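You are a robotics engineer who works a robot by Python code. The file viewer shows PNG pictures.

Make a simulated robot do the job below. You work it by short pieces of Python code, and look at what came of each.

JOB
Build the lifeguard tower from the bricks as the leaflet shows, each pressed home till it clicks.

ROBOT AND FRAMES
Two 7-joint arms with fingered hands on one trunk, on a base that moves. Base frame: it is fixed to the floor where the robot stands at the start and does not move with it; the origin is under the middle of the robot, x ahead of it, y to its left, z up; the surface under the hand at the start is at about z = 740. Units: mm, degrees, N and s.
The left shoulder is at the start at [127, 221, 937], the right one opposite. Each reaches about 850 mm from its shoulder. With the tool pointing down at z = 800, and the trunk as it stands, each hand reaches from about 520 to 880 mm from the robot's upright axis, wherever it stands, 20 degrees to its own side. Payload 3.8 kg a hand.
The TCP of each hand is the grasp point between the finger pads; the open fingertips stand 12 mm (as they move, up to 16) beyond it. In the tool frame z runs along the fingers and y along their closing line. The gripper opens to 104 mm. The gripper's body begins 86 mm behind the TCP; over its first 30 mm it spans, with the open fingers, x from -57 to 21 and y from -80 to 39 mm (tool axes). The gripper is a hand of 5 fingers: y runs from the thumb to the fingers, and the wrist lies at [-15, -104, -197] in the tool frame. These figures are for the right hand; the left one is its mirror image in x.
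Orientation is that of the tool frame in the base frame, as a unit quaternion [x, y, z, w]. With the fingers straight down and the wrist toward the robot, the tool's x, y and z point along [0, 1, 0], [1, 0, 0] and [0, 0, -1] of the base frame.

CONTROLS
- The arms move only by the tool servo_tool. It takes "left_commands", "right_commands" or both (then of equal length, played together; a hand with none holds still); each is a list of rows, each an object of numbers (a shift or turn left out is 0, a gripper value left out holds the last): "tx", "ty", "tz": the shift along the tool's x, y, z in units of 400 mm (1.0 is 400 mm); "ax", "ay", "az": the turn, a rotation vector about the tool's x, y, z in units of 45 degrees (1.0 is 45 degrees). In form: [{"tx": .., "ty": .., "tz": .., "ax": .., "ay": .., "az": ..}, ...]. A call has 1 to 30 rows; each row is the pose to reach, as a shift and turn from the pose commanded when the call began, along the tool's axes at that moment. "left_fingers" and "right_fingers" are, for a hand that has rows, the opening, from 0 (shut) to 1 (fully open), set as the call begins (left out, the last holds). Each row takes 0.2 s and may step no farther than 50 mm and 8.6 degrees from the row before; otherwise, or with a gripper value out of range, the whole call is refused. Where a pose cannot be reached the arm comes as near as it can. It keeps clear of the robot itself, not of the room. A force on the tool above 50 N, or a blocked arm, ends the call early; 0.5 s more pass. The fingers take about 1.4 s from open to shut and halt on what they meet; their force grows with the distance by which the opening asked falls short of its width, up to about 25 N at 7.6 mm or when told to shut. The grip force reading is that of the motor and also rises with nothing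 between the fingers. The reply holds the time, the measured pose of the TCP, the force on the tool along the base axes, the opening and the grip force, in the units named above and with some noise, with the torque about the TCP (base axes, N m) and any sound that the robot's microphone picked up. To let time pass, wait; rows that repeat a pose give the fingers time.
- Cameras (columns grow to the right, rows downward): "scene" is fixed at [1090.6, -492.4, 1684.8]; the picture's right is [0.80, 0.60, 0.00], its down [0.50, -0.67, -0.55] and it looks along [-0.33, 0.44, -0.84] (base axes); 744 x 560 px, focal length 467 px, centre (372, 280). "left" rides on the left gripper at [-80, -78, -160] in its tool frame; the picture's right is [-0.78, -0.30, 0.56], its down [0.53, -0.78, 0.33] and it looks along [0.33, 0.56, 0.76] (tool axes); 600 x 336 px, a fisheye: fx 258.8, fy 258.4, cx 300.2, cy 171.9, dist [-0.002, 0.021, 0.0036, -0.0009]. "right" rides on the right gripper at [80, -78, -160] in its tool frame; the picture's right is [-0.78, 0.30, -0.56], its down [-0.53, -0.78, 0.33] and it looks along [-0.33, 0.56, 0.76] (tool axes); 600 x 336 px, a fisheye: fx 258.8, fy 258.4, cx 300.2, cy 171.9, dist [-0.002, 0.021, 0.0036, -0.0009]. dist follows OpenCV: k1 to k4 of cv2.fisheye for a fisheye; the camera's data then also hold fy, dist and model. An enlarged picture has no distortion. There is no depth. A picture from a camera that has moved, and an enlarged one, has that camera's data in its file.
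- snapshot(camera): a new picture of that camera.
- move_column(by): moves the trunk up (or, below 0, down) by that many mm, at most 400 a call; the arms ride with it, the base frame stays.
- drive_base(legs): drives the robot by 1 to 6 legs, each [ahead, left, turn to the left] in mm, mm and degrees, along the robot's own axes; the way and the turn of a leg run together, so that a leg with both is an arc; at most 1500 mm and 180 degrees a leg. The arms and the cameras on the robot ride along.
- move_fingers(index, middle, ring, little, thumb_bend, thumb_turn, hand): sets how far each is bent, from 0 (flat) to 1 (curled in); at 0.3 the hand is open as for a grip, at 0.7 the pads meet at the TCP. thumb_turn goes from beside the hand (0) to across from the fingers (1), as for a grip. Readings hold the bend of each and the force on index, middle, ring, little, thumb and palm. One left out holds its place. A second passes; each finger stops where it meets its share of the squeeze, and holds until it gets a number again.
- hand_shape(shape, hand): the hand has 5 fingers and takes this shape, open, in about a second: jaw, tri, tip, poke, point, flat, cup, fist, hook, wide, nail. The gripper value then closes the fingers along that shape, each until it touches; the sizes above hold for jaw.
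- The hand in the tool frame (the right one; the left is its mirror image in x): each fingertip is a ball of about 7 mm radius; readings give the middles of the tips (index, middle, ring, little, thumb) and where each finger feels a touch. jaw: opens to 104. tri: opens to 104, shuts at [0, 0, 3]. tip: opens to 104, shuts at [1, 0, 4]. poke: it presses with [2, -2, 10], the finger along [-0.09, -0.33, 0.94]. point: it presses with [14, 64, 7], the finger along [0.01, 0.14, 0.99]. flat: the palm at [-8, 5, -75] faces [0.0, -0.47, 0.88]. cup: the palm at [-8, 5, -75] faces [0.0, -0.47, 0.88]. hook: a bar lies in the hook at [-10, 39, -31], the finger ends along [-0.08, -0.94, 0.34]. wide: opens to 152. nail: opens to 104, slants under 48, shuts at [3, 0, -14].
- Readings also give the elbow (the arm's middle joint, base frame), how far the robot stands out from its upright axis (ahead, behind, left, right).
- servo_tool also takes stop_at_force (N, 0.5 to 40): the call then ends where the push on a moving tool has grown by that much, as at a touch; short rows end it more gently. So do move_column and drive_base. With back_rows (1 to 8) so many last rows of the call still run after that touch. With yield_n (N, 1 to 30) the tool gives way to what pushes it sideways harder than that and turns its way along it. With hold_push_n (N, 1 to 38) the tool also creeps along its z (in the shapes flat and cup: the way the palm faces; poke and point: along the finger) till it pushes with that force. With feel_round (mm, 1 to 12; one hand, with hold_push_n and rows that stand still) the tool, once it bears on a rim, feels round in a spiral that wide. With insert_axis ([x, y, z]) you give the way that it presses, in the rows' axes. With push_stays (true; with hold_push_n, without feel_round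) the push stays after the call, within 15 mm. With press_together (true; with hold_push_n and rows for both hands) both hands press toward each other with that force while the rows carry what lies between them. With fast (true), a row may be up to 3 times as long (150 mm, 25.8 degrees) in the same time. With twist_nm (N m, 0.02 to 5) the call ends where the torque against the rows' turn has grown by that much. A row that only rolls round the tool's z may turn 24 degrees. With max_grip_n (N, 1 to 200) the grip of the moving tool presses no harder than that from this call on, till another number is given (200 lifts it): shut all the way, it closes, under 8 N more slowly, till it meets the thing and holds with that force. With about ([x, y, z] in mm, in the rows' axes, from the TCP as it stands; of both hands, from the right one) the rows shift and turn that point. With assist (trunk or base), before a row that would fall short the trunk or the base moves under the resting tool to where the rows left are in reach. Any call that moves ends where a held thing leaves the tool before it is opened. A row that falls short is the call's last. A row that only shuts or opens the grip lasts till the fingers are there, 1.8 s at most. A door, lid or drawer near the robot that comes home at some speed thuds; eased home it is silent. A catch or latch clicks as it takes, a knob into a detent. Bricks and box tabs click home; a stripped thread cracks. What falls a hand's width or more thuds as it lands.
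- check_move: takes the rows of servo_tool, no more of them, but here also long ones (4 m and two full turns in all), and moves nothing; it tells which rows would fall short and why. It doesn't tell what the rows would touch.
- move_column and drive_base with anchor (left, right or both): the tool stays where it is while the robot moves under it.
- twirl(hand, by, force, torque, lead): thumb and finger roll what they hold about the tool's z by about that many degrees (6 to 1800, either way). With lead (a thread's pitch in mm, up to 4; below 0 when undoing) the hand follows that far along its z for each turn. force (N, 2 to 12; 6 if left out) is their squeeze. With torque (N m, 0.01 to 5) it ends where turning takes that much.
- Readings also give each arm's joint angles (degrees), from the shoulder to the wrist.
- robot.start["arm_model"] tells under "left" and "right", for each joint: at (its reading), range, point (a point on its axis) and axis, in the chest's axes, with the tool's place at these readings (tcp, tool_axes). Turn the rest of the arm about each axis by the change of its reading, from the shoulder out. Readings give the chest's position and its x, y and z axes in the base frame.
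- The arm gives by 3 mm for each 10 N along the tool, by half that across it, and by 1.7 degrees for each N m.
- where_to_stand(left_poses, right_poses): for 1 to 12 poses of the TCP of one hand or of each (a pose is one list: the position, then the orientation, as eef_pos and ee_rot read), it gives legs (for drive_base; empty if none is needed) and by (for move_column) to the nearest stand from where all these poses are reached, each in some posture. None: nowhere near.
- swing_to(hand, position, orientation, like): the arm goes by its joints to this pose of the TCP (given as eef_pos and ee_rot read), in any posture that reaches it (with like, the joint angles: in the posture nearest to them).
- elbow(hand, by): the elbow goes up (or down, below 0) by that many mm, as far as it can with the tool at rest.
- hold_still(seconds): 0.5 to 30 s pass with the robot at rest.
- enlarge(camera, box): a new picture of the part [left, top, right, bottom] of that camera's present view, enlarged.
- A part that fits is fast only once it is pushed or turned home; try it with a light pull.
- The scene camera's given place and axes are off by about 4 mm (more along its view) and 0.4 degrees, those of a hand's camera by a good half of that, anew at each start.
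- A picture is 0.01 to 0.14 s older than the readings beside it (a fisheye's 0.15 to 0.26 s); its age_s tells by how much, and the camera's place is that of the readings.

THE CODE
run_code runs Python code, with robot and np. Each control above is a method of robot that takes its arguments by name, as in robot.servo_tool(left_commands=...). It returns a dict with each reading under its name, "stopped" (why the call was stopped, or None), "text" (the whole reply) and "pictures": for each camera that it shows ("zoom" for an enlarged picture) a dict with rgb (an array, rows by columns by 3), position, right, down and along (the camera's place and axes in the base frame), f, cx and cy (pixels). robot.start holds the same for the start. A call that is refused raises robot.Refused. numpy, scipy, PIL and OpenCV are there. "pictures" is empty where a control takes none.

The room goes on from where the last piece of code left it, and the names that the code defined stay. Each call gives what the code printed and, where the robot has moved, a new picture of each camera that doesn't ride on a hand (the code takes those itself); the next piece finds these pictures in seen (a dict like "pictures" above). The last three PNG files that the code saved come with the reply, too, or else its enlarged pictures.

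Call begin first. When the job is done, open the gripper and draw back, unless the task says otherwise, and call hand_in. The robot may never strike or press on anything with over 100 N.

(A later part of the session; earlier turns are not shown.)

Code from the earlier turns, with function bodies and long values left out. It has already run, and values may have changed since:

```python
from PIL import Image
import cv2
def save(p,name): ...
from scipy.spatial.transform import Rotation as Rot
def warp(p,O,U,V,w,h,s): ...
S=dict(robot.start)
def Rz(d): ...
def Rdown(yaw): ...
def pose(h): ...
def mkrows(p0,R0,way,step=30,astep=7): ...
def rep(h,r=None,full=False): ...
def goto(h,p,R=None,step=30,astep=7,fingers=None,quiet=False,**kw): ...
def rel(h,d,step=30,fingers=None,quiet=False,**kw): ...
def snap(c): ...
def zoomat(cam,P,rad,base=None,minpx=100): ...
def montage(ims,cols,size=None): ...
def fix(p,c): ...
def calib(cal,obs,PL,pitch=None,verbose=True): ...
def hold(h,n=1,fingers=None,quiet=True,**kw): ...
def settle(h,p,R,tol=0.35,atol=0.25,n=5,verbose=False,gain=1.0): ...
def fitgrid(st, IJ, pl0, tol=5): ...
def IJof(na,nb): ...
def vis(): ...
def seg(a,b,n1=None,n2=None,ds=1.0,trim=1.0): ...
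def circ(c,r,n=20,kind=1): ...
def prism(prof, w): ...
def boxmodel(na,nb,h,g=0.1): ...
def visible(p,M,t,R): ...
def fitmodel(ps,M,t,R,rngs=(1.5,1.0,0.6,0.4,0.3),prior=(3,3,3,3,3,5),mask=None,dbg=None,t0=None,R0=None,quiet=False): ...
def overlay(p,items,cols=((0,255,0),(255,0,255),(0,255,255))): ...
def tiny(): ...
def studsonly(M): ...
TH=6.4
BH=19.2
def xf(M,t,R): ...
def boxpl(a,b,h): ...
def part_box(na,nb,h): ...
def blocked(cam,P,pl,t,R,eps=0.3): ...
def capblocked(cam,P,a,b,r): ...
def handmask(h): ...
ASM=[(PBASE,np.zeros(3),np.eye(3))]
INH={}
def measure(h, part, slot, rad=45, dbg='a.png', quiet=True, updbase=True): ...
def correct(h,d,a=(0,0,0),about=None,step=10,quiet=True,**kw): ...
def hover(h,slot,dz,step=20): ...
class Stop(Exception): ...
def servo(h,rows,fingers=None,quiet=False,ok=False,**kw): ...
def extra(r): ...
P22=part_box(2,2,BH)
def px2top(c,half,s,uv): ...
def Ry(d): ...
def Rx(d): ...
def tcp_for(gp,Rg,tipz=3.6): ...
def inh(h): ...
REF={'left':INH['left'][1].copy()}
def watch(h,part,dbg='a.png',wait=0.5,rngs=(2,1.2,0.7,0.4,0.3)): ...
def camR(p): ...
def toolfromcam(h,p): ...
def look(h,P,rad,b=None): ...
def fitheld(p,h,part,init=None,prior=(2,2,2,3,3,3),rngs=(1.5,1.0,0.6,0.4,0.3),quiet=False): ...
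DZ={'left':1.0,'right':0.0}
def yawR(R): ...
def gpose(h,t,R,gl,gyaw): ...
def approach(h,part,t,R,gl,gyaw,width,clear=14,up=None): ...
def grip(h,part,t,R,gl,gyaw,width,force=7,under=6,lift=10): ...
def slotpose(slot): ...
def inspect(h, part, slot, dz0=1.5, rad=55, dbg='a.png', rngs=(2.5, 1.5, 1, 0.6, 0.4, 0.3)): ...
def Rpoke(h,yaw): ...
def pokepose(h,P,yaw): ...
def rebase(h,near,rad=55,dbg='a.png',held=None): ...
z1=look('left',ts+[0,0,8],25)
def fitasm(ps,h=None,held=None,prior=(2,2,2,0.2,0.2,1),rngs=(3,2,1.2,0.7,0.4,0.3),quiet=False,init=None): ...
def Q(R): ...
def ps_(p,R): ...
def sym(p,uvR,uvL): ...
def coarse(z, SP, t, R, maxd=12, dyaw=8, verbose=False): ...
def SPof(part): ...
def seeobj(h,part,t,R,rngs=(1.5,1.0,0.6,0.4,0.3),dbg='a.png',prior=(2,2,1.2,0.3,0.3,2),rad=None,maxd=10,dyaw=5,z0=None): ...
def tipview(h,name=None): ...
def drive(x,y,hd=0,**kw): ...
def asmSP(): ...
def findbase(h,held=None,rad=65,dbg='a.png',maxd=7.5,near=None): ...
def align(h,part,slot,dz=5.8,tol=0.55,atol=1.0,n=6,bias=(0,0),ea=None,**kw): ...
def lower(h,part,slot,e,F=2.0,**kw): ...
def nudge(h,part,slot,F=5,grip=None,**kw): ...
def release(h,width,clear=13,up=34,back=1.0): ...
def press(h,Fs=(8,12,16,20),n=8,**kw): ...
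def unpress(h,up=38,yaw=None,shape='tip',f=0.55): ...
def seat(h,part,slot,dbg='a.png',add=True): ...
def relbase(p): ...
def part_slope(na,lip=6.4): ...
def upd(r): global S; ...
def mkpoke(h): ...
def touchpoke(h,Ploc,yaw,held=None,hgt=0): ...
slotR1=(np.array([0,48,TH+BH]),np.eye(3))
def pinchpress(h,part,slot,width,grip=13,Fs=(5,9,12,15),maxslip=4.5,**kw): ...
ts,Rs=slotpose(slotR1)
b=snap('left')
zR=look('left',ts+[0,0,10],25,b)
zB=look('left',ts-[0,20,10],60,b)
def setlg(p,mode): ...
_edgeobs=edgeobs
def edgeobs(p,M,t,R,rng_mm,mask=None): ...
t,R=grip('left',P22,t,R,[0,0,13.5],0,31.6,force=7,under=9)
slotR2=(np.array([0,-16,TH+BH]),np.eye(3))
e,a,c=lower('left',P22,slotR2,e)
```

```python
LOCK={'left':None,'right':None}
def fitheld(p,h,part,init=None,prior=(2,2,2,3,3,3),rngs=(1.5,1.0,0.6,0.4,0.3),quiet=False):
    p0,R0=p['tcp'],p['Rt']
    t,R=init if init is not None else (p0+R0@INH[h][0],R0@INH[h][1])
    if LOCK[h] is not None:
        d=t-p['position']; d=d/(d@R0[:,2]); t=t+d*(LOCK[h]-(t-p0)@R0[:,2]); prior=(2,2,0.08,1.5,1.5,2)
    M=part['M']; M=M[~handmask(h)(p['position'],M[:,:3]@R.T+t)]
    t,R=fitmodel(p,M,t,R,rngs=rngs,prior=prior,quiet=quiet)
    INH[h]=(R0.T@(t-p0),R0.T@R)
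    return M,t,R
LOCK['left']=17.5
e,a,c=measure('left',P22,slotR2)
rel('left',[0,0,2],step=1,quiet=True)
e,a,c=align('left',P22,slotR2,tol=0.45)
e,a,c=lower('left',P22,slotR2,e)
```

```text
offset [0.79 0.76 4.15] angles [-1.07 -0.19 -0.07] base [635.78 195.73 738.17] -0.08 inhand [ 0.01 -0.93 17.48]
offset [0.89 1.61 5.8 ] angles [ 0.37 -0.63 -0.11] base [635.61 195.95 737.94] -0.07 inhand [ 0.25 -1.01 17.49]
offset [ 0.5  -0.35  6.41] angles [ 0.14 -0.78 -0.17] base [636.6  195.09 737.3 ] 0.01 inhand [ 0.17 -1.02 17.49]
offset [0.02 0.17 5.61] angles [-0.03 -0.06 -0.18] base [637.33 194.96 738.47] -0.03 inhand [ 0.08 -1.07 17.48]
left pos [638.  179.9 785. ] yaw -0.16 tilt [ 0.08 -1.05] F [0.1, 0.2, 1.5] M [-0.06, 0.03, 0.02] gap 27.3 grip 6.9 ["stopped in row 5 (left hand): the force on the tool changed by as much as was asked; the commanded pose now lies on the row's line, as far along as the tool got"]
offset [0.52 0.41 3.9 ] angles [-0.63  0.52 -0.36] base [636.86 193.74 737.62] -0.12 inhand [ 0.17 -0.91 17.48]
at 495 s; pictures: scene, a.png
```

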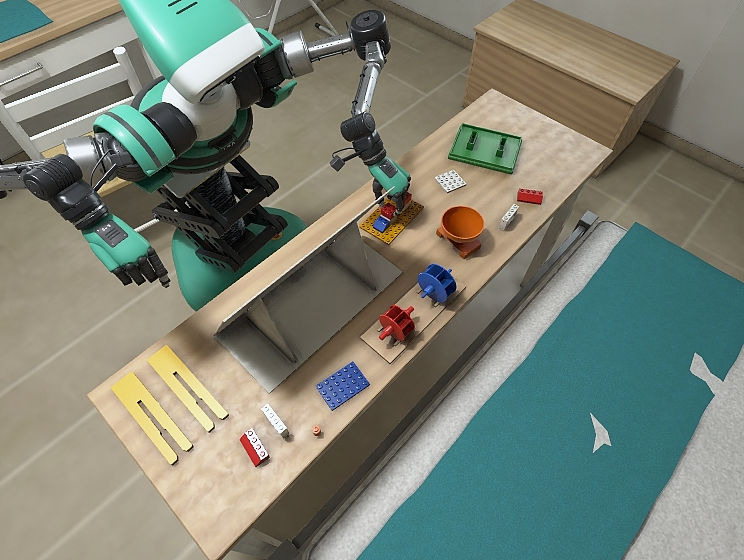

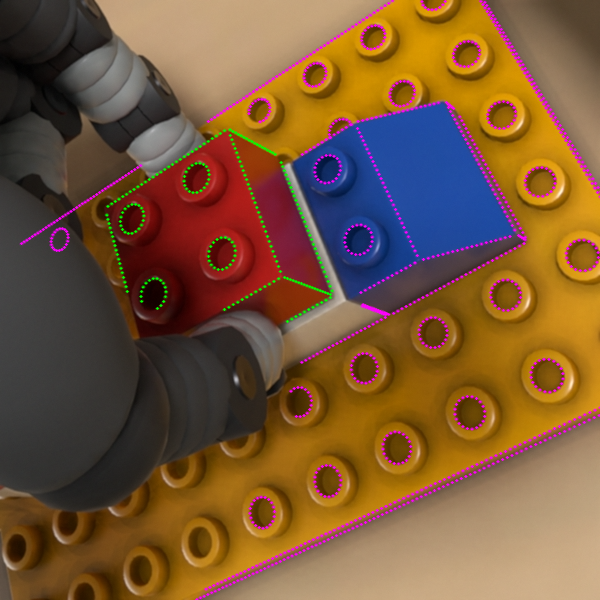

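```python
def ease(h,part,slot,e,F=4,gain=1.2,**kw):
    p0,R0=pose(h); rows=mkrows(p0,R0,[(p0+[-e[0]*gain,-e[1]*gain,0],R0)],0.2); rows=(rows+rows[-1:]*8)[:max(8,len(rows)+2)]
    r=servo(h,rows[:30],hold_push_n=F,quiet=True); print('  ease',S[h+'_contact_force'],extra(r))
    return measure(h,part,slot,**kw)
e,a,c=ease('left',P22,slotR2,e)
if e[2]<3.6 and np.abs(e[:2]).max()<0.7:
    ok=pinchpress('left',P22,slotR2,31.6); print(ok)
```

```text
ease [-0.3, 0.2, 4.1] []
offset [0.22 0.15 2.43] angles [-0.88 -0.34 -0.05] base [635.63 194.86 737.47] -0.18 inhand [ 0.44 -0.56 17.48]
  F 5 [-0.5, 0.2, 6.5] [12.2, 0.0, 0.0, 0.0, 13.1, 0.0] [[-0.1, 15.3, 4.8], None, None, None, [0.6, -15.9, 2.6]] []
offset [0.63 0.66 1.81] angles [-0.07 -0.2   0.1 ] base [635.72 196.21 737.34] -0.20 inhand [ 0.8  -0.14 17.48]
  F 9 [-0.2, 0.0, 8.5] [12.4, 0.0, 0.0, 0.1, 13.5, 0.1] [[-0.1, 14.8, 4.5], None, None, None, [-0.2, -16.5, 3.4]] []
offset [ 0.81 -0.69  1.15] angles [-2.38 -0.55 -0.46] base [637.15 196.36 737.22] -0.24 inhand [-0.19  0.02 17.49]
left pos [636.8 178.9 778. ] yaw 0.00 tilt [ 0.   -1.62] F [0.6, 0.7, 11.8] M [0.02, -0.02, 0.03] gap 27.3 grip 13.0 ['heard: click']
  F 12 [0.6, 0.7, 11.8] [13.5, 0.0, 0.0, 0.1, 13.1, 0.0] [[-0.2, 15.8, 3.4], None, None, None, [0.7, -16.3, 3.1]] ['heard: click']
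offset [ 1.39  1.04 -2.25] angles [ 0.54 -0.41 -0.01] base [636.95 194.3  738.12] -0.21 inhand [ 1.53  0.64 17.49]
True
at 506 s; pictures: scene, a.png
```

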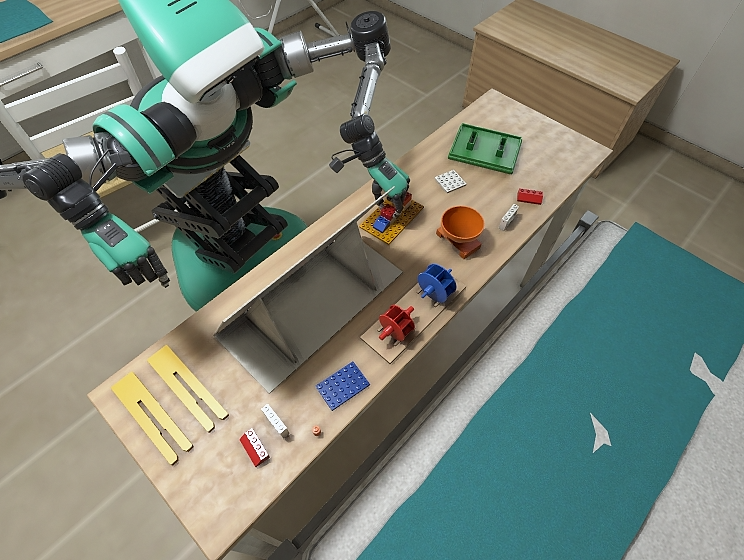

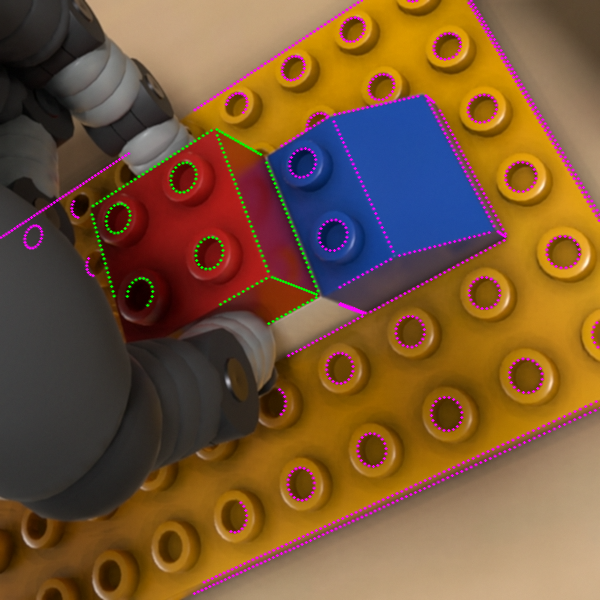

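```python
LOCK['left']=None
release('left',31.6,up=30,back=2)
seat('left',P22,slotR2,dbg='b.png')
PW=part_box(4,4,TH); PB=part_box(4,6,TH)
goto('left',[640,300,850],Rdown(0),quiet=True); goto('left',[685,400,800],Rdown(-24),fingers=0.78,quiet=True)
tWP,RWP=seeobj('left',PW,np.array([690,400,738.4]),Rz(-24),maxd=7.5)
for sh in ('nail','tip'):
    upd(robot.hand_shape(shape=sh,hand='left'))
    for f in (0.72,0.6):
        hold('left',5,f); print(sh,f,S['left_finger_gap'],S['left_fingertips'][0],S['left_fingertips'][4],S['left_bend'])
```

```text
offset [ 0.6   0.56 -1.34] angles [ 0.44 -0.34  0.08] base [636.39 195.76 738.75] -0.13
seat height -0.31
  fit [691.45 398.98 738.23] [  0.01   0.04 -24.47] n 690 inl 0.75
nail 0.72 73.8 [0.1, 45.4, 4.6] [-0.1, -44.9, 3.3] [0.41, 0.93, 0.95, 0.96, 0.41, 1.0]
nail 0.6 62.4 [-0.1, 38.3, -2.7] [0.0, -38.7, -4.3] [0.49, 0.93, 0.95, 0.96, 0.38, 1.0]
tip 0.72 74.6 [-0.4, 44.3, 3.9] [-0.2, -44.8, 3.4] [0.41, 0.93, 0.95, 0.96, 0.42, 1.0]
tip 0.6 62.0 [0.5, 38.0, 3.3] [-0.3, -38.5, 3.2] [0.46, 0.93, 0.95, 0.96, 0.47, 1.0]
at 524 s; pictures: scene, b.png, a.png
```

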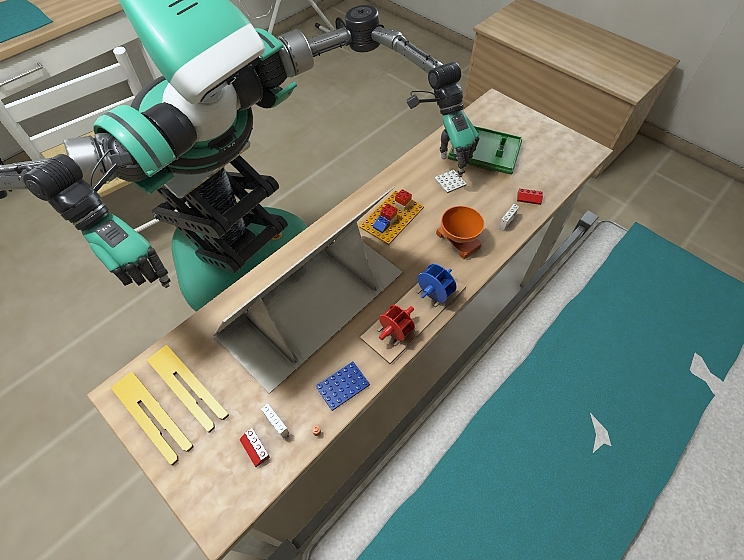

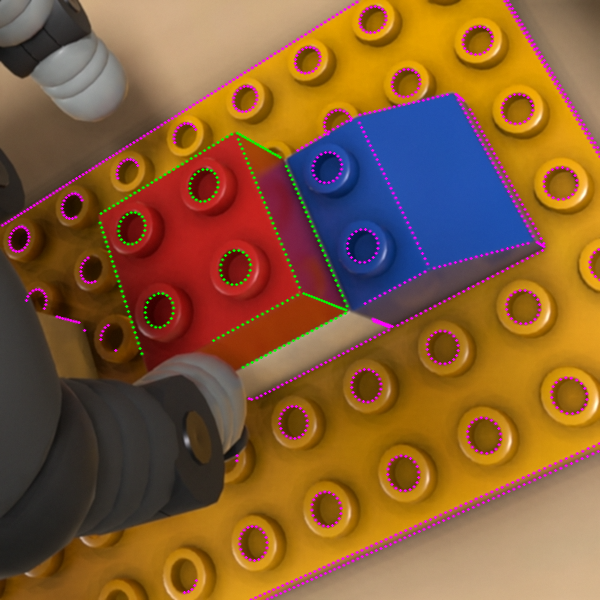

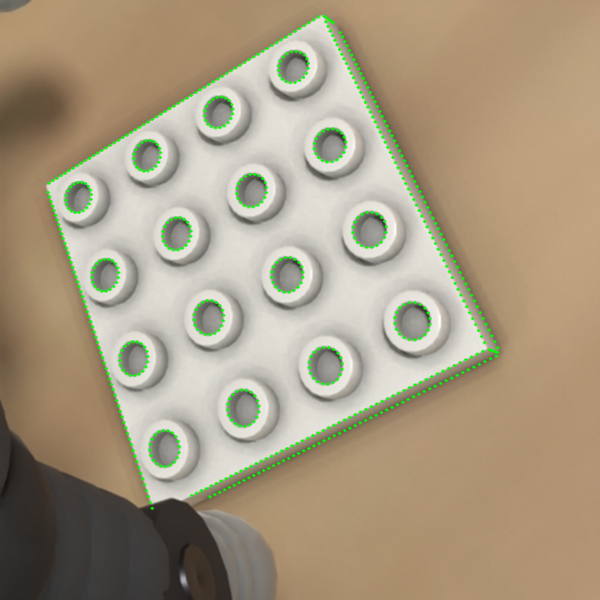

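```python
def pickplate(h,part,t,R,gyaw,width,clear=9,force=6,push=3,under=9,gl=(0,0),lift=7):
    hold(h,3,min(1,(width+clear)/104))
    p,Rg=gpose(h,t,R,[gl[0],gl[1],8],gyaw); goto(h,p+[0,0,17],Rg,step=12,astep=5,quiet=True)
    t,R=seeobj(h,part,t,R,maxd=6,dbg=None)
    p,Rg=gpose(h,t,R,[gl[0],gl[1],8],gyaw); goto(h,p+[0,0,13],Rg,step=3,quiet=True)
    t,R=seeobj(h,part,t,R,maxd=6,dbg=None)
    p,Rg=gpose(h,t,R,[gl[0],gl[1],8],gyaw); print('err',p-pose(h)[0])
    r=goto(h,p-[0,0,4],Rg,step=1.2,stop_at_force=2,quiet=True); print(S.get(h+'_touch'),pose(h)[0]-p)
    if pose(h)[0][2]-p[2]>3.5: raise Stop('touched high')
    r=hold(h,8,(width-under)/104,max_grip_n=force,hold_push_n=push); rep(h,r); print(S.get(h+'_touch'),S[h+'_fingertips'][0],S[h+'_fingertips'][4])
    LOCK[h]=None; p0,R0=pose(h); INH[h]=(R0.T@(t-p0),R0.T@R); REF[h]=INH[h][1].copy()
    watch(h,part,rngs=(3,2,1.2,.7,.4,.3)); print(S.get(h+'_touch'))
    rel(h,[0,0,lift+1],step=2,quiet=True); t,R=watch(h,part); print(S.get(h+'_touch')); return t,R
t,R=pickplate('left',PW,tWP,RWP,0,63.6)
for i in range(3): watch('left',PW,wait=4)
save(zoomat('scene',t,20),'b.png')
```

```text
fit [689.64 399.99 738.2 ] [  0.04   0.2  -24.41] n 589 inl 0.77
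  fit [689.48 397.78 737.87] [ -0.05   0.22 -24.49] n 560 inl 0.78
err [ -0.17  -0.18 -12.63]
left pos [690.8 397.8 750.9] yaw -24.50 tilt [ 0.03 -0.25] F [0.0, 0.2, 1.2] M [-0.01, -0.06, -0.01] gap 72.9 grip 0.1 ["stopped in row 12 (left hand): the force on the tool changed by as much as was asked; the commanded pose now lies on the row's line, as far along as the tool got"]
[[-2.8, 46.9, 11.7], None, None, None, None] [1.32 0.02 0.43]
left pos [690.3 398.7 752.4] yaw -24.50 tilt [ 0.03 -0.25] F [0.5, -0.7, 2.3] M [0.0, 0.0, 0.0] gap 59.8 grip 4.9 []
[[0.8, 33.0, 5.7], None, None, None, [0.3, -30.3, 7.0]] [-0.4, 37.0, 4.5] [0.5, -35.7, 2.7]
inhand [ 0.6   0.96 14.39] [ 0.45  0.43 -0.22] world [691.54 398.43 737.19] [  0.39   0.41 -24.32] gap 59.8 ff [4.4, 0.1, 0.0, 0.0, 4.5, 0.0]
[[0.0, 32.9, 6.4], None, None, None, [0.0, -31.0, 6.1]]
inhand [ 0.52  0.01 14.67] [ 2.92  2.09 -0.8 ] world [690.73 398.7  743.69] [  1.99   3.02 -23.7 ] gap 51.4 ff [0.1, 0.0, 0.1, 0.0, 0.1, 0.1]
None
inhand [ 0.69 -1.43 14.3 ] [ 8.05  3.07 -2.13] world [689.49 399.36 743.96] [  3.12   8.1  -22.18] gap 53.6 ff [0.1, 0.0, 0.1, 0.1, 0.1, 0.1]
inhand [ 0.28 -1.38 14.75] [10.3   7.14 -2.28] world [689.37 398.96 743.51] [  7.31  10.24 -21.58] gap 53.6 ff [0.1, 0.1, 0.0, 0.0, 0.0, 0.0]
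inhand [ 2.26  0.25 18.68] [ 9.74 12.02 -1.67] world [691.68 400.08 739.58] [ 12.15   9.59 -21.81] gap 53.6 ff [0.1, 0.1, 0.1, 0.1, 0.0, 0.1]
at 547 s; pictures: scene, a.png, b.png
```

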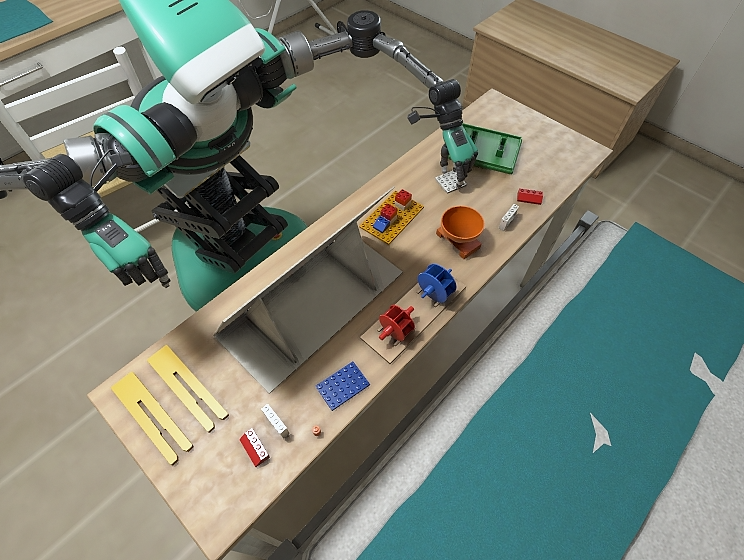

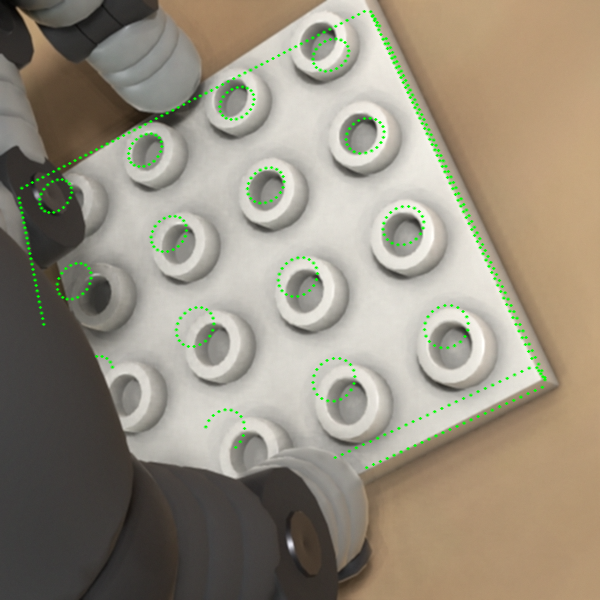

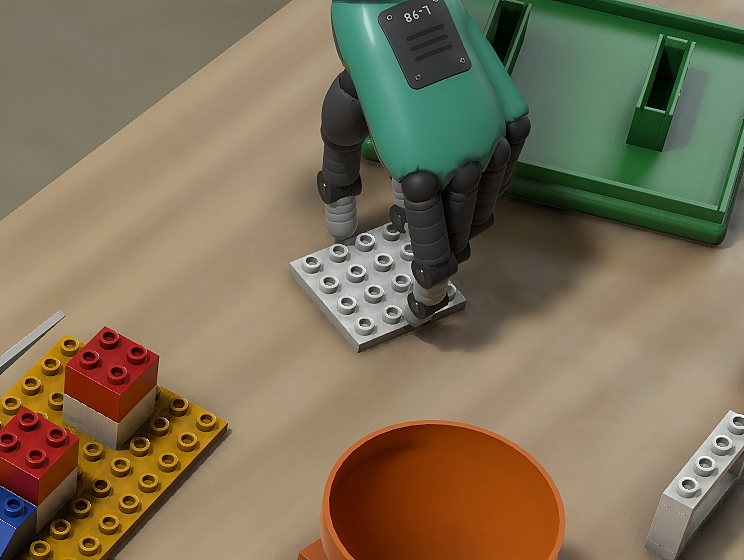

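```python
hold('left',3,0.72); rel('left',[0,0,40],step=8,quiet=True)
goto('left',[600,380,820],Rdown(45)@Ry(-30),astep=5,quiet=True)
ims=[]
for sh,f in (('tip',0.6),('nail',0.6),('nail',0.52),('nail',0.42)):
    upd(robot.hand_shape(shape=sh,hand='left')); hold('left',5,f); upd(robot.hold_still(seconds=0.5)); p0,R0=pose('left')
    zs=zoomat('scene',p0,20)
    im=warp(zs,p0+R0@[0,-60,-40],R0[:,1],R0[:,2],120,60,5).copy(); ims.append(im); print(sh,f,S['left_fingertips'][0],S['left_fingertips'][4])
Image.fromarray(montage(ims,2)).save('a.png')
```

```text
tip 0.6 [0.2, 38.1, 3.6] [-0.4, -39.7, 2.8]
nail 0.6 [-0.7, 38.1, -3.2] [-0.6, -39.0, -4.0]
nail 0.52 [-0.6, 34.1, -9.3] [-0.4, -34.1, -10.6]
nail 0.42 [-1.8, 28.6, -14.5] [-1.0, -28.8, -15.4]
at 568 s; pictures: scene, a.png
```

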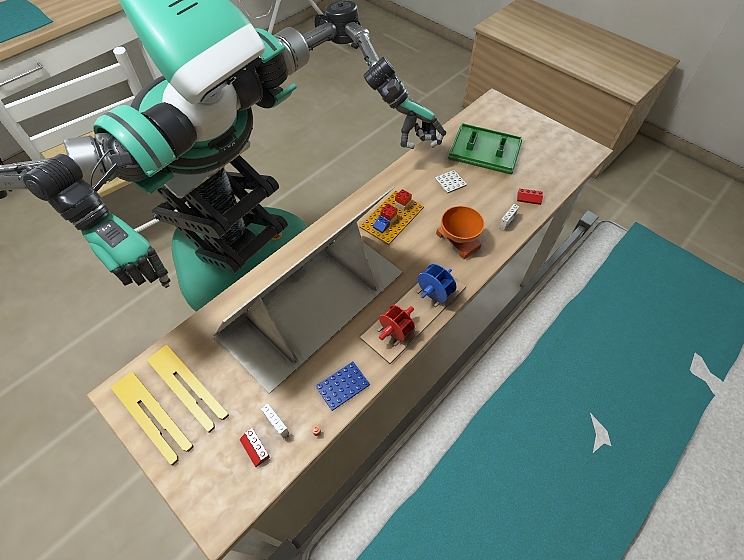

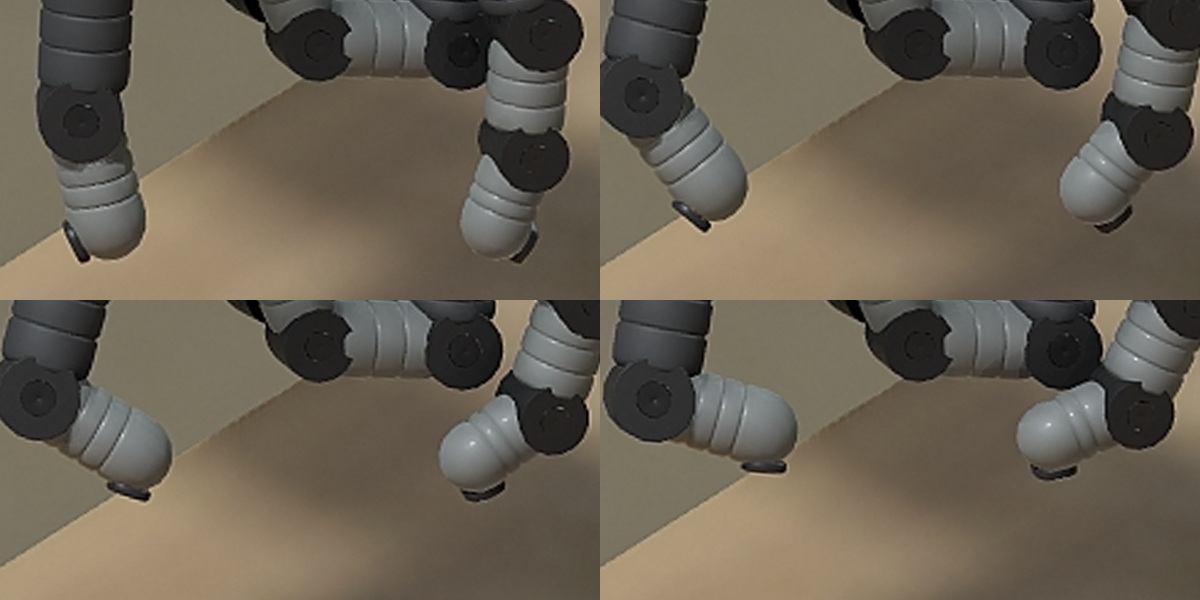

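```python
def pickplate(h,part,t,R,gyaw,width,clear=8,force=7,push=6,under=6,gl=(0,0),lift=7,tilt=-1.3):
    hold(h,3,min(1,(width+clear)/104))
    def gp():
        p,Rg=gpose(h,t,R,[gl[0],gl[1],8],gyaw); return p,Rg@Rx(tilt)
    p,Rg=gp(); goto(h,p+[0,0,17],Rg,step=12,astep=5,quiet=True)
    t,R=seeobj(h,part,t,R,maxd=6,dbg=None)
    p,Rg=gp(); goto(h,p+[0,0,13],Rg,step=3,quiet=True)
    t,R=seeobj(h,part,t,R,maxd=6,dbg=None)
    p,Rg=gp(); print('err',p-pose(h)[0])
    r=goto(h,p-[0,0,4],Rg,step=1.2,stop_at_force=2,quiet=True); print(S.get(h+'_touch'),pose(h)[0]-p)
    if pose(h)[0][2]-p[2]>3.5: raise Stop('touched high')
    r=hold(h,6,hold_push_n=push); print('pushed',S[h+'_eef_pos'],S[h+'_finger forces'],S.get(h+'_touch'),S[h+'_fingertips'][0],S[h+'_fingertips'][4])
    r=hold(h,10,(width-under)/104,max_grip_n=force,hold_push_n=push); rep(h,r); print(S[h+'_finger forces'],S.get(h+'_touch'),S[h+'_fingertips'][0],S[h+'_fingertips'][4])
    LOCK[h]=None; p0,R0=pose(h); INH[h]=(R0.T@(t-p0),R0.T@R); REF[h]=INH[h][1].copy()
    watch(h,part,rngs=(3,2,1.2,.7,.4,.3)); print(S.get(h+'_touch'))
    rel(h,[0,0,lift+2],step=2,quiet=True); t,R=watch(h,part); print(S.get(h+'_touch'),S[h+'_fingertips'][0],S[h+'_fingertips'][4]); return t,R
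upd(robot.hand_shape(shape='tip',hand='left')); hold('left',3,0.72)
goto('left',[685,400,800],Rdown(-24),astep=5,quiet=True)
tWP,RWP=seeobj('left',PW,np.array([690,399,738.4]),Rz(-24),maxd=7.5,dbg=None)
t,R=pickplate('left',PW,tWP,RWP,0,63.6)
if S.get('left_touch'):
    for i in range(3): watch('left',PW,wait=4); print(S.get('left_touch'))
save(zoomat('scene',t,20),'b.png')
```

```text
fit [690.51 398.45 737.3 ] [ -0.05   0.1  -24.54] n 680 inl 0.73
  fit [691.48 398.72 737.85] [ -0.02   0.23 -24.61] n 579 inl 0.79
  fit [690.56 398.81 737.51] [ -0.03   0.22 -24.59] n 562 inl 0.79
err [  0.57   0.66 -13.08]
left pos [692.  398.6 751.5] yaw -24.65 tilt [-0.66 -1.1 ] F [1.4, 0.0, 2.5] M [0.08, 0.14, -0.03] gap 74.7 grip 0.1 ["stopped in row 13 (left hand): the force on the tool changed by as much as was asked; the commanded pose now lies on the row's line, as far along as the tool got"]
[None, None, None, None, [-3.1, -49.1, 10.1]] [ 1.44 -0.21  1.39]
pushed [691.6, 398.3, 751.2] [0.0, 0.0, 0.0, 0.1, 7.2, 0.0] [None, None, None, None, [-4.5, -49.6, 11.5]] [0.3, 42.2, 3.6] [-0.9, -43.3, 2.1]
left pos [691.5 397.5 751.5] yaw -24.65 tilt [-0.62 -0.94] F [0.1, -0.6, 5.3] M [0.1, 0.19, -0.03] gap 57.8 grip 1.1 []
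[1.5, 0.0, 0.0, 0.0, 6.3, 0.0] [[-0.5, 28.9, 6.5], None, None, None, [-1.9, -42.7, 9.5]] [0.0, 33.6, 3.8] [0.3, -41.5, 2.1]
inhand [ 0.09 -3.68 13.67] [0.35 0.32 0.11] world [687.27 400.44 738.13] [  0.38   0.44 -24.63] gap 57.8 ff [1.6, 0.0, 0.0, 0.1, 6.2, 0.0]
[[-0.1, 28.9, 6.0], None, None, None, [-2.7, -43.2, 9.3]]
left pos [692.5 398.3 758.1] yaw -24.59 tilt [-0.66 -1.1 ] F [-0.2, -0.7, 0.2] M [0.01, 0.01, -0.02] gap 56.6 grip 0.1 ['stopped in row 5 (left hand): the held thing left the tool; the commanded pose is now the measured one']
Traceback (most recent call last):
  File "code80", line 17, in pickplate
    rel(h,[0,0,lift+2],step=2,quiet=True); t,R=watch(h,part); print(S.get(h+'_touch'),S[h+'_fingertips'][0],S[h+'_fingertips'][4]); return t,R
    ~~~^^^^^^^^^^^^^^^^^^^^^^^^^^^^^^^^^^
  File "code9", line 41, in rel
    return goto(h,p0+np.asarray(d,float),R0,step,7,fingers,quiet,**kw)
  File "code9", line 38, in goto
    return servo(h,rows,fingers,quiet,**kw)
  File "code26", line 8, in servo
    if r['stopped'] and not (ok or 'stop_at_force' in kw or 'hold_push_n' in kw): raise Stop(r['stopped'])
                                                                                  ^^^^^^^^^^^^^^^^^^^^^^^^
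Stop: stopped in row 5 (left hand): the held thing left the tool; the commanded pose is now the measured one
at 589 s; pictures: scene, a.png
```

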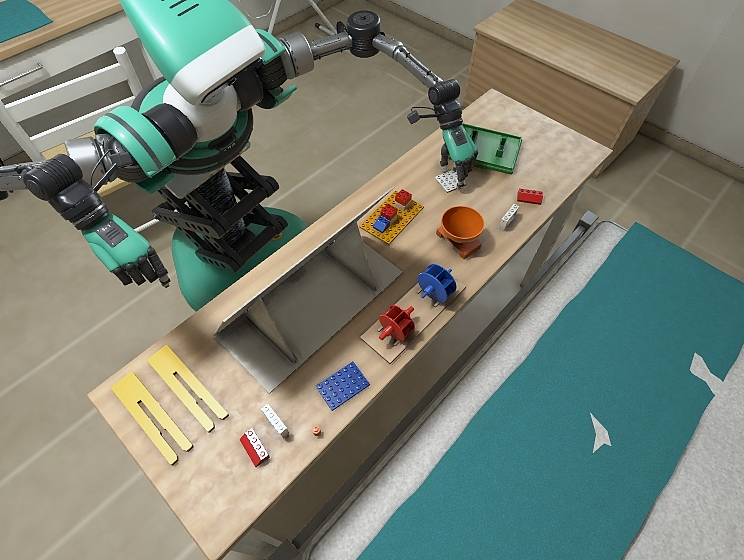

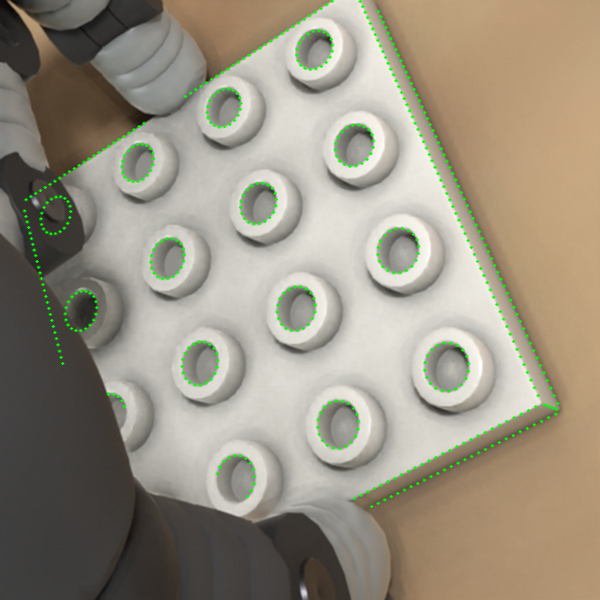

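```python
def st_(h): return '%s ff %s touch %s tips %s %s'%(S[h+'_eef_pos'],[S[h+'_finger forces'][i] for i in (0,4)],[x for x in (S.get(h+'_touch') or []) if x],S[h+'_fingertips'][0],S[h+'_fingertips'][4])
def overplate(h,part,t,R,gyaw,width,clear=8,gl=(0,0),tilt=-0.5):
    hold(h,3,min(1,(width+clear)/104))
    def gp():
        p,Rg=gpose(h,t,R,[gl[0],gl[1],8],gyaw); return p,Rg@Rx(tilt)
    p,Rg=gp(); goto(h,p+[0,0,17],Rg,step=12,astep=5,quiet=True)
    t,R=seeobj(h,part,t,R,maxd=7,dbg=None)
    p,Rg=gp(); goto(h,p+[0,0,13],Rg,step=3,quiet=True)
    t,R=seeobj(h,part,t,R,maxd=6,dbg=None)
    p,Rg=gp()
    r=goto(h,p-[0,0,4],Rg,step=1.2,stop_at_force=2,quiet=True); print(st_(h),pose(h)[0]-p)
    if pose(h)[0][2]-p[2]>3.5: raise Stop('touched high')
    LOCK[h]=None; p0,R0=pose(h); INH[h]=(R0.T@(t-p0),R0.T@R); REF[h]=INH[h][1].copy()
    return t,R
hold('left',3,0.72); rel('left',[0,0,15],step=5,quiet=True)
t,R=overplate('left',PW,np.array([688,400,738.4]),RWP,0,63.6,clear=6)
hold('left',8,0.53,max_grip_n=4,hold_push_n=1.5); print(st_('left'))
hold('left',8,hold_push_n=6); print(st_('left'))
hold('left',8,hold_push_n=10); print(st_('left'))
watch('left',PW,rngs=(3,2,1.2,.7,.4,.3)); print(st_('left'))
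```

```text
fit [689.21 400.45 737.48] [  0.02   0.23 -24.75] n 578 inl 0.79
  fit [689.3  398.64 738.76] [  0.02   0.15 -24.74] n 562 inl 0.78
left pos [691.3 399.  750.2] yaw -24.91 tilt [-0.35 -0.09] F [0.4, 0.5, 2.0] M [0.04, 0.11, -0.01] gap 71.3 grip 0.1 ["stopped in row 13 (left hand): the force on the tool changed by as much as was asked; the commanded pose now lies on the row's line, as far along as the tool got"]
[691.3, 399.0, 750.2] ff [0.1, 2.1] touch [[-4.0, -48.1, 11.0]] tips [0.8, 41.4, 4.2] [-0.3, -43.4, 3.4] [ 2.    0.36 -1.16]
[691.3, 398.8, 750.7] ff [3.5, 3.2] touch [[-0.4, 30.2, 5.8], [-0.2, -34.1, 5.6]] tips [0.8, 35.0, 3.4] [0.2, -39.6, 3.4]
[691.6, 398.7, 750.4] ff [5.0, 5.8] touch [[-1.8, 31.9, 8.6], [-0.6, -37.4, 9.0]] tips [0.2, 34.5, 3.9] [0.2, -39.6, 3.4]
[690.9, 398.4, 751.5] ff [7.0, 8.3] touch [[-1.0, 33.3, 9.0], [-2.1, -40.1, 8.8]] tips [0.2, 34.5, 3.9] [-0.3, -40.2, 2.7]
inhand [ 0.48 -2.67 13.85] [ 0.8   0.14 -0.09] world [688.07 399.98 737.35] [  0.32   0.47 -24.86] gap 58.7 ff [6.7, 0.0, 0.1, 0.0, 8.2, 0.0]
[np.float64(690.1706527406386), np.float64(398.48998331913464), np.float64(751.2211617904445)] ff [6.7, 8.2] touch [[-0.7, 32.7, 9.0], [-1.9, -40.3, 9.1]] tips [0.2, 34.5, 3.9] [-0.3, -40.2, 2.7]
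at 603 s; pictures: scene, a.png
```

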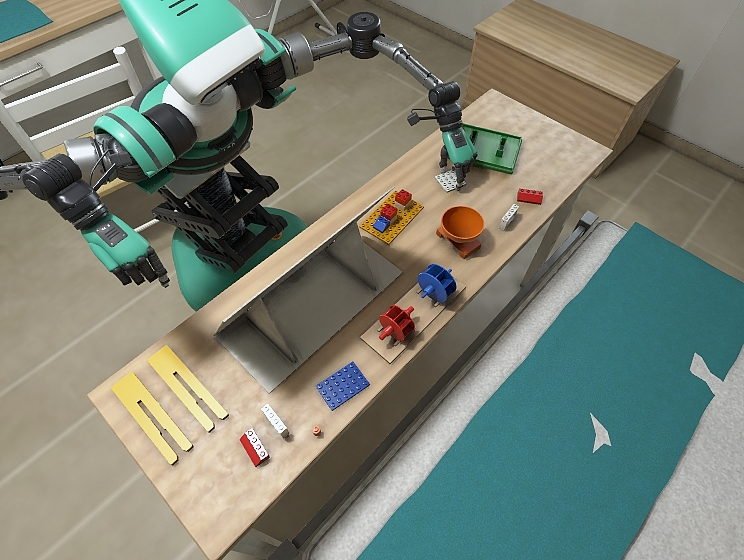

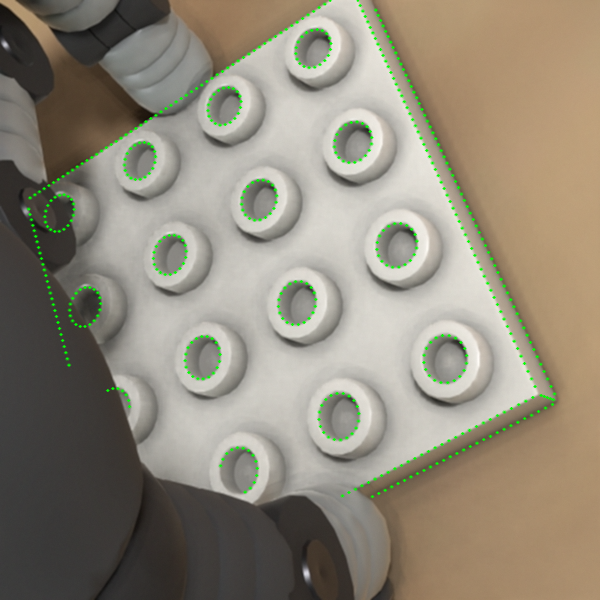

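```python
try:
    for i in range(5):
        rel('left',[0,0,2],step=2,quiet=True); print(st_('left'))
    for i in range(4):
        watch('left',PW,wait=3); print(st_('left'))
except Stop as ex: print(ex)
```

```text
[690.7, 398.6, 751.5] ff [6.4, 5.6] touch [[-1.6, 33.8, 8.1], [-1.0, -37.5, 8.4]] tips [0.2, 34.5, 3.9] [0.2, -38.0, 2.9]
[689.5, 397.2, 750.7] ff [4.5, 3.9] touch [[-1.1, 32.3, 6.7], [-1.2, -35.3, 6.3]] tips [-0.3, 34.9, 4.3] [0.2, -38.0, 2.9]
[689.8, 398.3, 751.7] ff [3.3, 2.9] touch [[0.0, 29.0, 6.2], [-0.3, -32.9, 6.3]] tips [-0.3, 34.9, 4.3] [-1.3, -38.5, 3.1]
[690.4, 399.5, 754.4] ff [2.1, 2.0] touch [[0.7, 29.6, 8.8], [-1.1, -33.5, 8.5]] tips [0.9, 31.3, 4.3] [-0.7, -37.2, 3.1]
[689.5, 398.3, 756.5] ff [2.3, 0.2] touch [[0.0, 31.0, 9.8]] tips [-0.2, 31.7, 4.7] [0.6, -34.9, 2.6]
inhand [ 0.45 -0.08 18.11] [ 0.87  0.15 -0.04] world [689.07 398.75 738.75] [  0.28   0.54 -24.79] gap 51.7 ff [2.3, 0.0, 0.0, 0.0, 0.2, 0.1]
[np.float64(688.8169062751413), np.float64(398.43049755016125), np.float64(756.8530292349521)] ff [2.3, 0.2] touch [[0.1, 31.9, 9.0]] tips [0.1, 32.1, 3.7] [0.6, -34.9, 2.6]
inhand [ 0.51  0.01 18.32] [ 0.74  0.19 -0.01] world [689.18 398.77 738.54] [  0.33   0.41 -24.82] gap 51.7 ff [2.3, 0.1, 0.1, 0.1, 0.2, 0.1]
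[np.float64(688.8209481042909), np.float64(398.42969051700186), np.float64(756.8555141104155)] ff [2.3, 0.2] touch [[-0.1, 32.9, 10.5]] tips [0.1, 32.1, 3.7] [0.6, -34.9, 2.6]
inhand [ 0.51  0.01 18.3 ] [ 0.74  0.19 -0.01] world [689.19 398.77 738.55] [  0.33   0.42 -24.81] gap 51.7 ff [2.2, 0.0, 0.1, 0.0, 0.3, 0.0]
[np.float64(688.8209481042909), np.float64(398.42969051700186), np.float64(756.8555141104155)] ff [2.2, 0.3] touch [[0.0, 32.5, 10.6]] tips [0.1, 32.1, 3.7] [0.6, -34.9, 2.6]
inhand [ 0.5  -0.   18.26] [ 0.76  0.24 -0.04] world [689.18 398.76 738.6 ] [  0.38   0.43 -24.79] gap 51.7 ff [2.2, 0.0, 0.0, 0.1, 0.1, 0.0]
[np.float64(688.832527124355), np.float64(398.42638112738615), np.float64(756.8623925633449)] ff [2.2, 0.1] touch [[-1.1, 32.3, 9.7]] tips [0.1, 32.1, 3.7] [0.6, -34.9, 2.6]
at 618 s; pictures: scene, a.png
```

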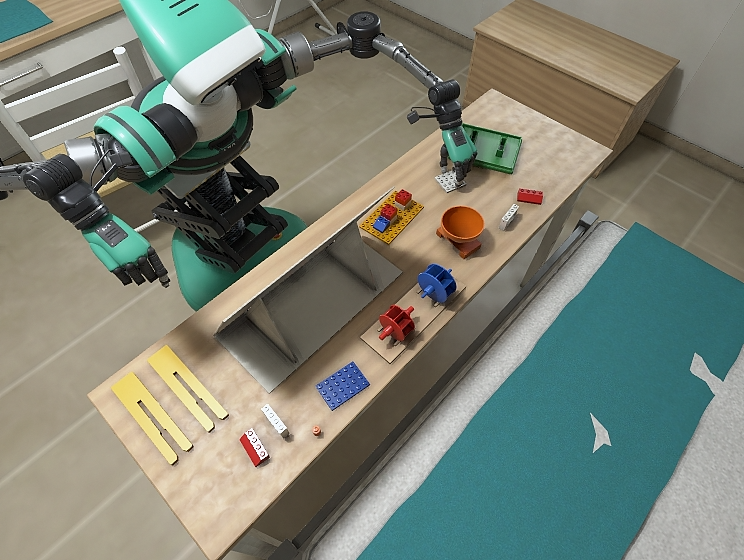

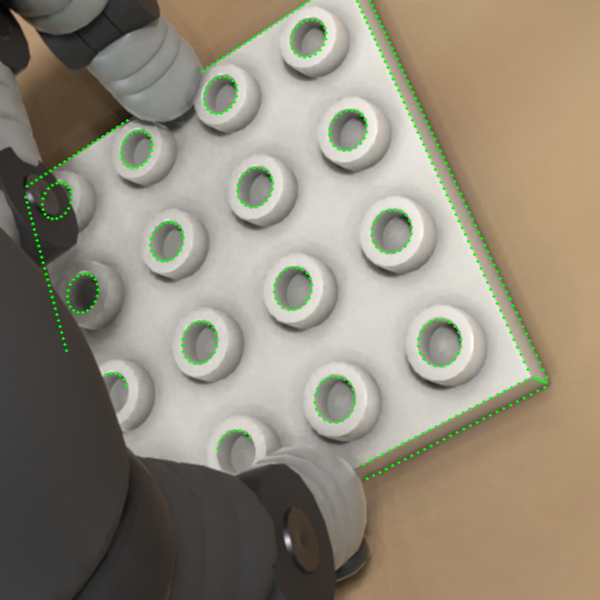

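```python
hold('left',3,0.72); rel('left',[0,0,22],step=5,quiet=True)
tWP,RWP=seeobj('left',PW,np.array([689,399,738.4]),RWP,maxd=7,dbg=None)
upd(robot.hand_shape(shape='nail',hand='left'))
ims=[]
for f in (0.54,0.50,0.46,0.42):
    hold('left',6,f,max_grip_n=200); upd(robot.hold_still(seconds=0.5)); print(f,S['left_finger_gap'],S['left_fingertips'][0],S['left_fingertips'][4])
goto('left',[600,380,820],Rdown(45)@Ry(-30),astep=5,quiet=True)
for f in (0.54,0.50,0.46,0.42):
    hold('left',6,f); upd(robot.hold_still(seconds=0.5)); p0,R0=pose('left'); print(f,S['left_finger_gap'],S['left_fingertips'][0],S['left_fingertips'][4])
    zs=zoomat('scene',p0,20)
    im=warp(zs,p0+R0@[0,-60,-40],R0[:,1],R0[:,2],120,50,5).copy(); ims.append(im)
Image.fromarray(montage(ims,2)).save('a.png')
```

```text
fit [689.61 398.93 738.65] [ -0.06   0.12 -24.92] n 619 inl 0.76
0.54 56.2 [-0.1, 35.1, -7.8] [-0.3, -35.6, -8.5]
0.5 51.2 [-0.1, 33.6, -10.7] [0.2, -34.2, -12.2]
0.46 47.8 [0.2, 31.3, -14.0] [-0.9, -30.9, -14.6]
0.42 43.1 [-1.1, 28.8, -13.9] [-0.7, -30.1, -13.6]
0.54 56.6 [-0.5, 34.9, -8.7] [-0.4, -36.7, -9.1]
0.5 52.3 [-0.9, 33.4, -10.7] [-1.0, -34.5, -11.9]
0.46 47.8 [-1.2, 30.1, -13.2] [-1.2, -32.2, -14.1]
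0.42 44.2 [-1.1, 28.5, -13.9] [-1.1, -30.0, -15.1]
at 644 s; pictures: scene, a.png
```

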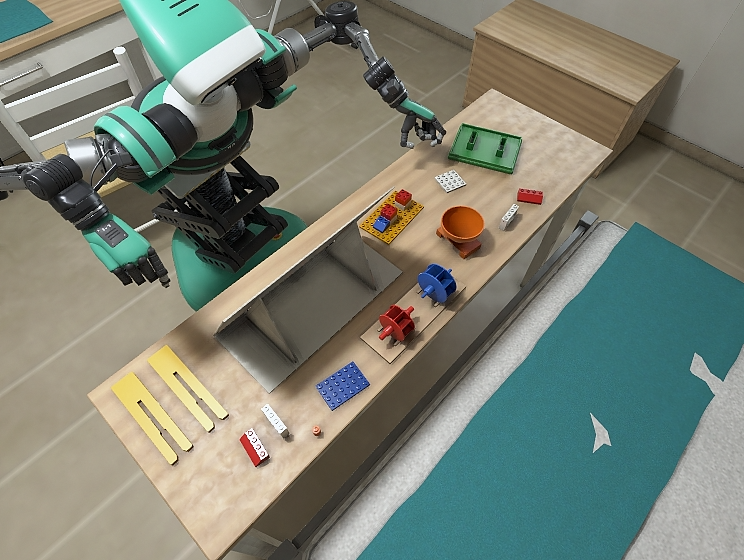

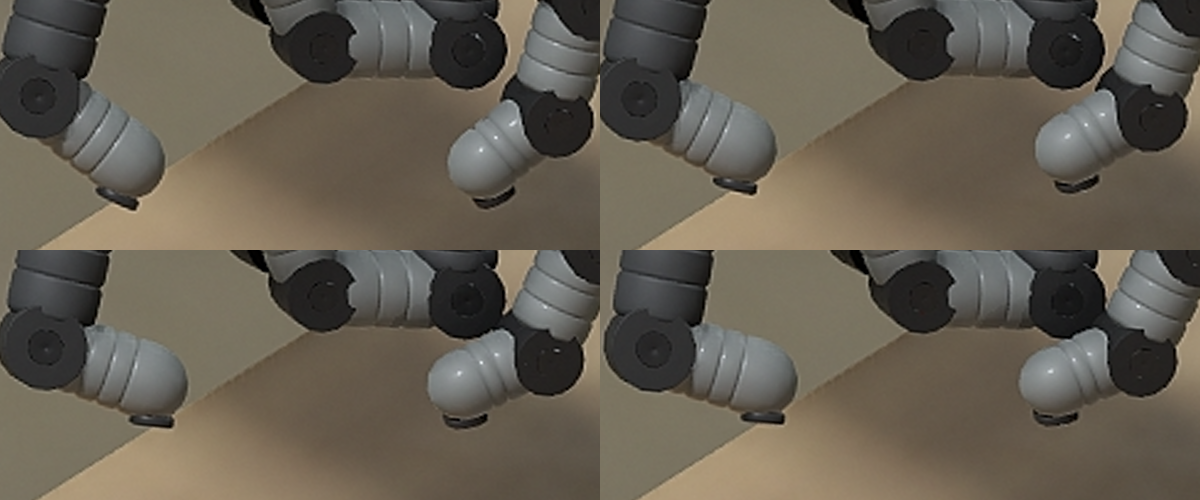

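```python
def nailover(h,part,t,R,gyaw,f=0.49,gl=(0,0),z0=None):
    hold(h,4,f,max_grip_n=200)
    def gp():
        Rg=Rdown(yawR(R)+gyaw); return t+R@[gl[0],gl[1],TH]+[0,0,DZ[h]]-Rg@[-0.7 if h=='left' else 0.7,-0.3,-2],Rg
    p,Rg=gp(); goto(h,p+[0,0,16],Rg,step=12,astep=5,quiet=True)
    t,R=seeobj(h,part,t,R,maxd=7,dbg=None,z0=z0)
    for i in range(4):
        p,Rg=gp(); goto(h,p+[0,0,6.5],Rg,step=3,quiet=True)
        t,R=seeobj(h,part,t,R,maxd=5,dbg='a.png',z0=z0); p,Rg=gp(); e=p-pose(h)[0]; print('  err',e)
        if np.abs(e[:2]).max()<0.7: break
    r=goto(h,p-[0,0,4],Rg,step=1.0,stop_at_force=2,quiet=True); print(st_(h),pose(h)[0]-p)
    if pose(h)[0][2]-p[2]>3.0: raise Stop('touched high')
    LOCK[h]=None; p0,R0=pose(h); INH[h]=(R0.T@(t-p0),R0.T@R); REF[h]=INH[h][1].copy()
    return t,R
goto('left',[685,400,800],Rdown(-25),astep=5,quiet=True)
t,R=nailover('left',PW,tWP,RWP,0)
hold('left',5,hold_push_n=3); print(st_('left'))
hold('left',10,0.38,max_grip_n=5,hold_push_n=3); print(st_('left'))
hold('left',6,hold_push_n=3); print(st_('left'))
watch('left',PW,rngs=(3,2,1.2,.7,.4,.3)); save(zoomat('scene',t,20),'b.png')
```

```text
fit [690.12 398.11 738.38] [  0.05   0.14 -24.96] n 522 inl 0.77
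  fit [689.72 399.35 738.05] [  0.09   0.19 -24.74] n 507 inl 0.77
  err [-0.11  0.25 -6.77]
left pos [691.1 398.6 743.5] yaw -24.65 tilt [-0.38  0.17] F [-0.2, -0.7, 1.0] M [-0.02, 0.01, 0.01] gap 50.8 grip 0.1 ["stopped in row 10 (left hand): the force on the tool changed by as much as was asked; the commanded pose now lies on the row's line, as far along as the tool got"]
[691.1, 398.6, 743.5] ff [0.8, 0.5] touch [[-3.3, 30.7, -3.7], [4.0, -28.7, -3.7]] tips [0.3, 32.1, -12.6] [-0.8, -34.2, -12.8] [ 0.82 -1.26  0.05]
[691.2, 398.6, 743.3] ff [1.5, 1.3] touch [[-3.7, 29.9, -4.1], [2.8, -29.5, -4.7]] tips [-0.4, 33.1, -12.6] [0.0, -33.0, -12.1]
[689.8, 397.7, 740.1] ff [5.1, 4.9] touch [[-1.7, 26.6, -7.0], [-1.1, -26.9, -6.1]] tips [-0.4, 30.6, -13.2] [-0.3, -30.7, -13.7]
[689.8, 397.7, 740.1] ff [5.3, 5.0] touch [[-2.1, 27.1, -7.2], [-1.2, -26.8, -6.9]] tips [-0.4, 30.6, -13.2] [-0.3, -30.7, -13.7]
inhand [4.19 2.14 7.44] [ 1.81 12.93 -1.92] world [693.19 399.59 733.91] [ 12.9    1.53 -22.72] gap 49.2 ff [5.4, 0.0, 0.1, 0.0, 4.9, 0.0]
at 659 s; pictures: scene, a.png, b.png
```

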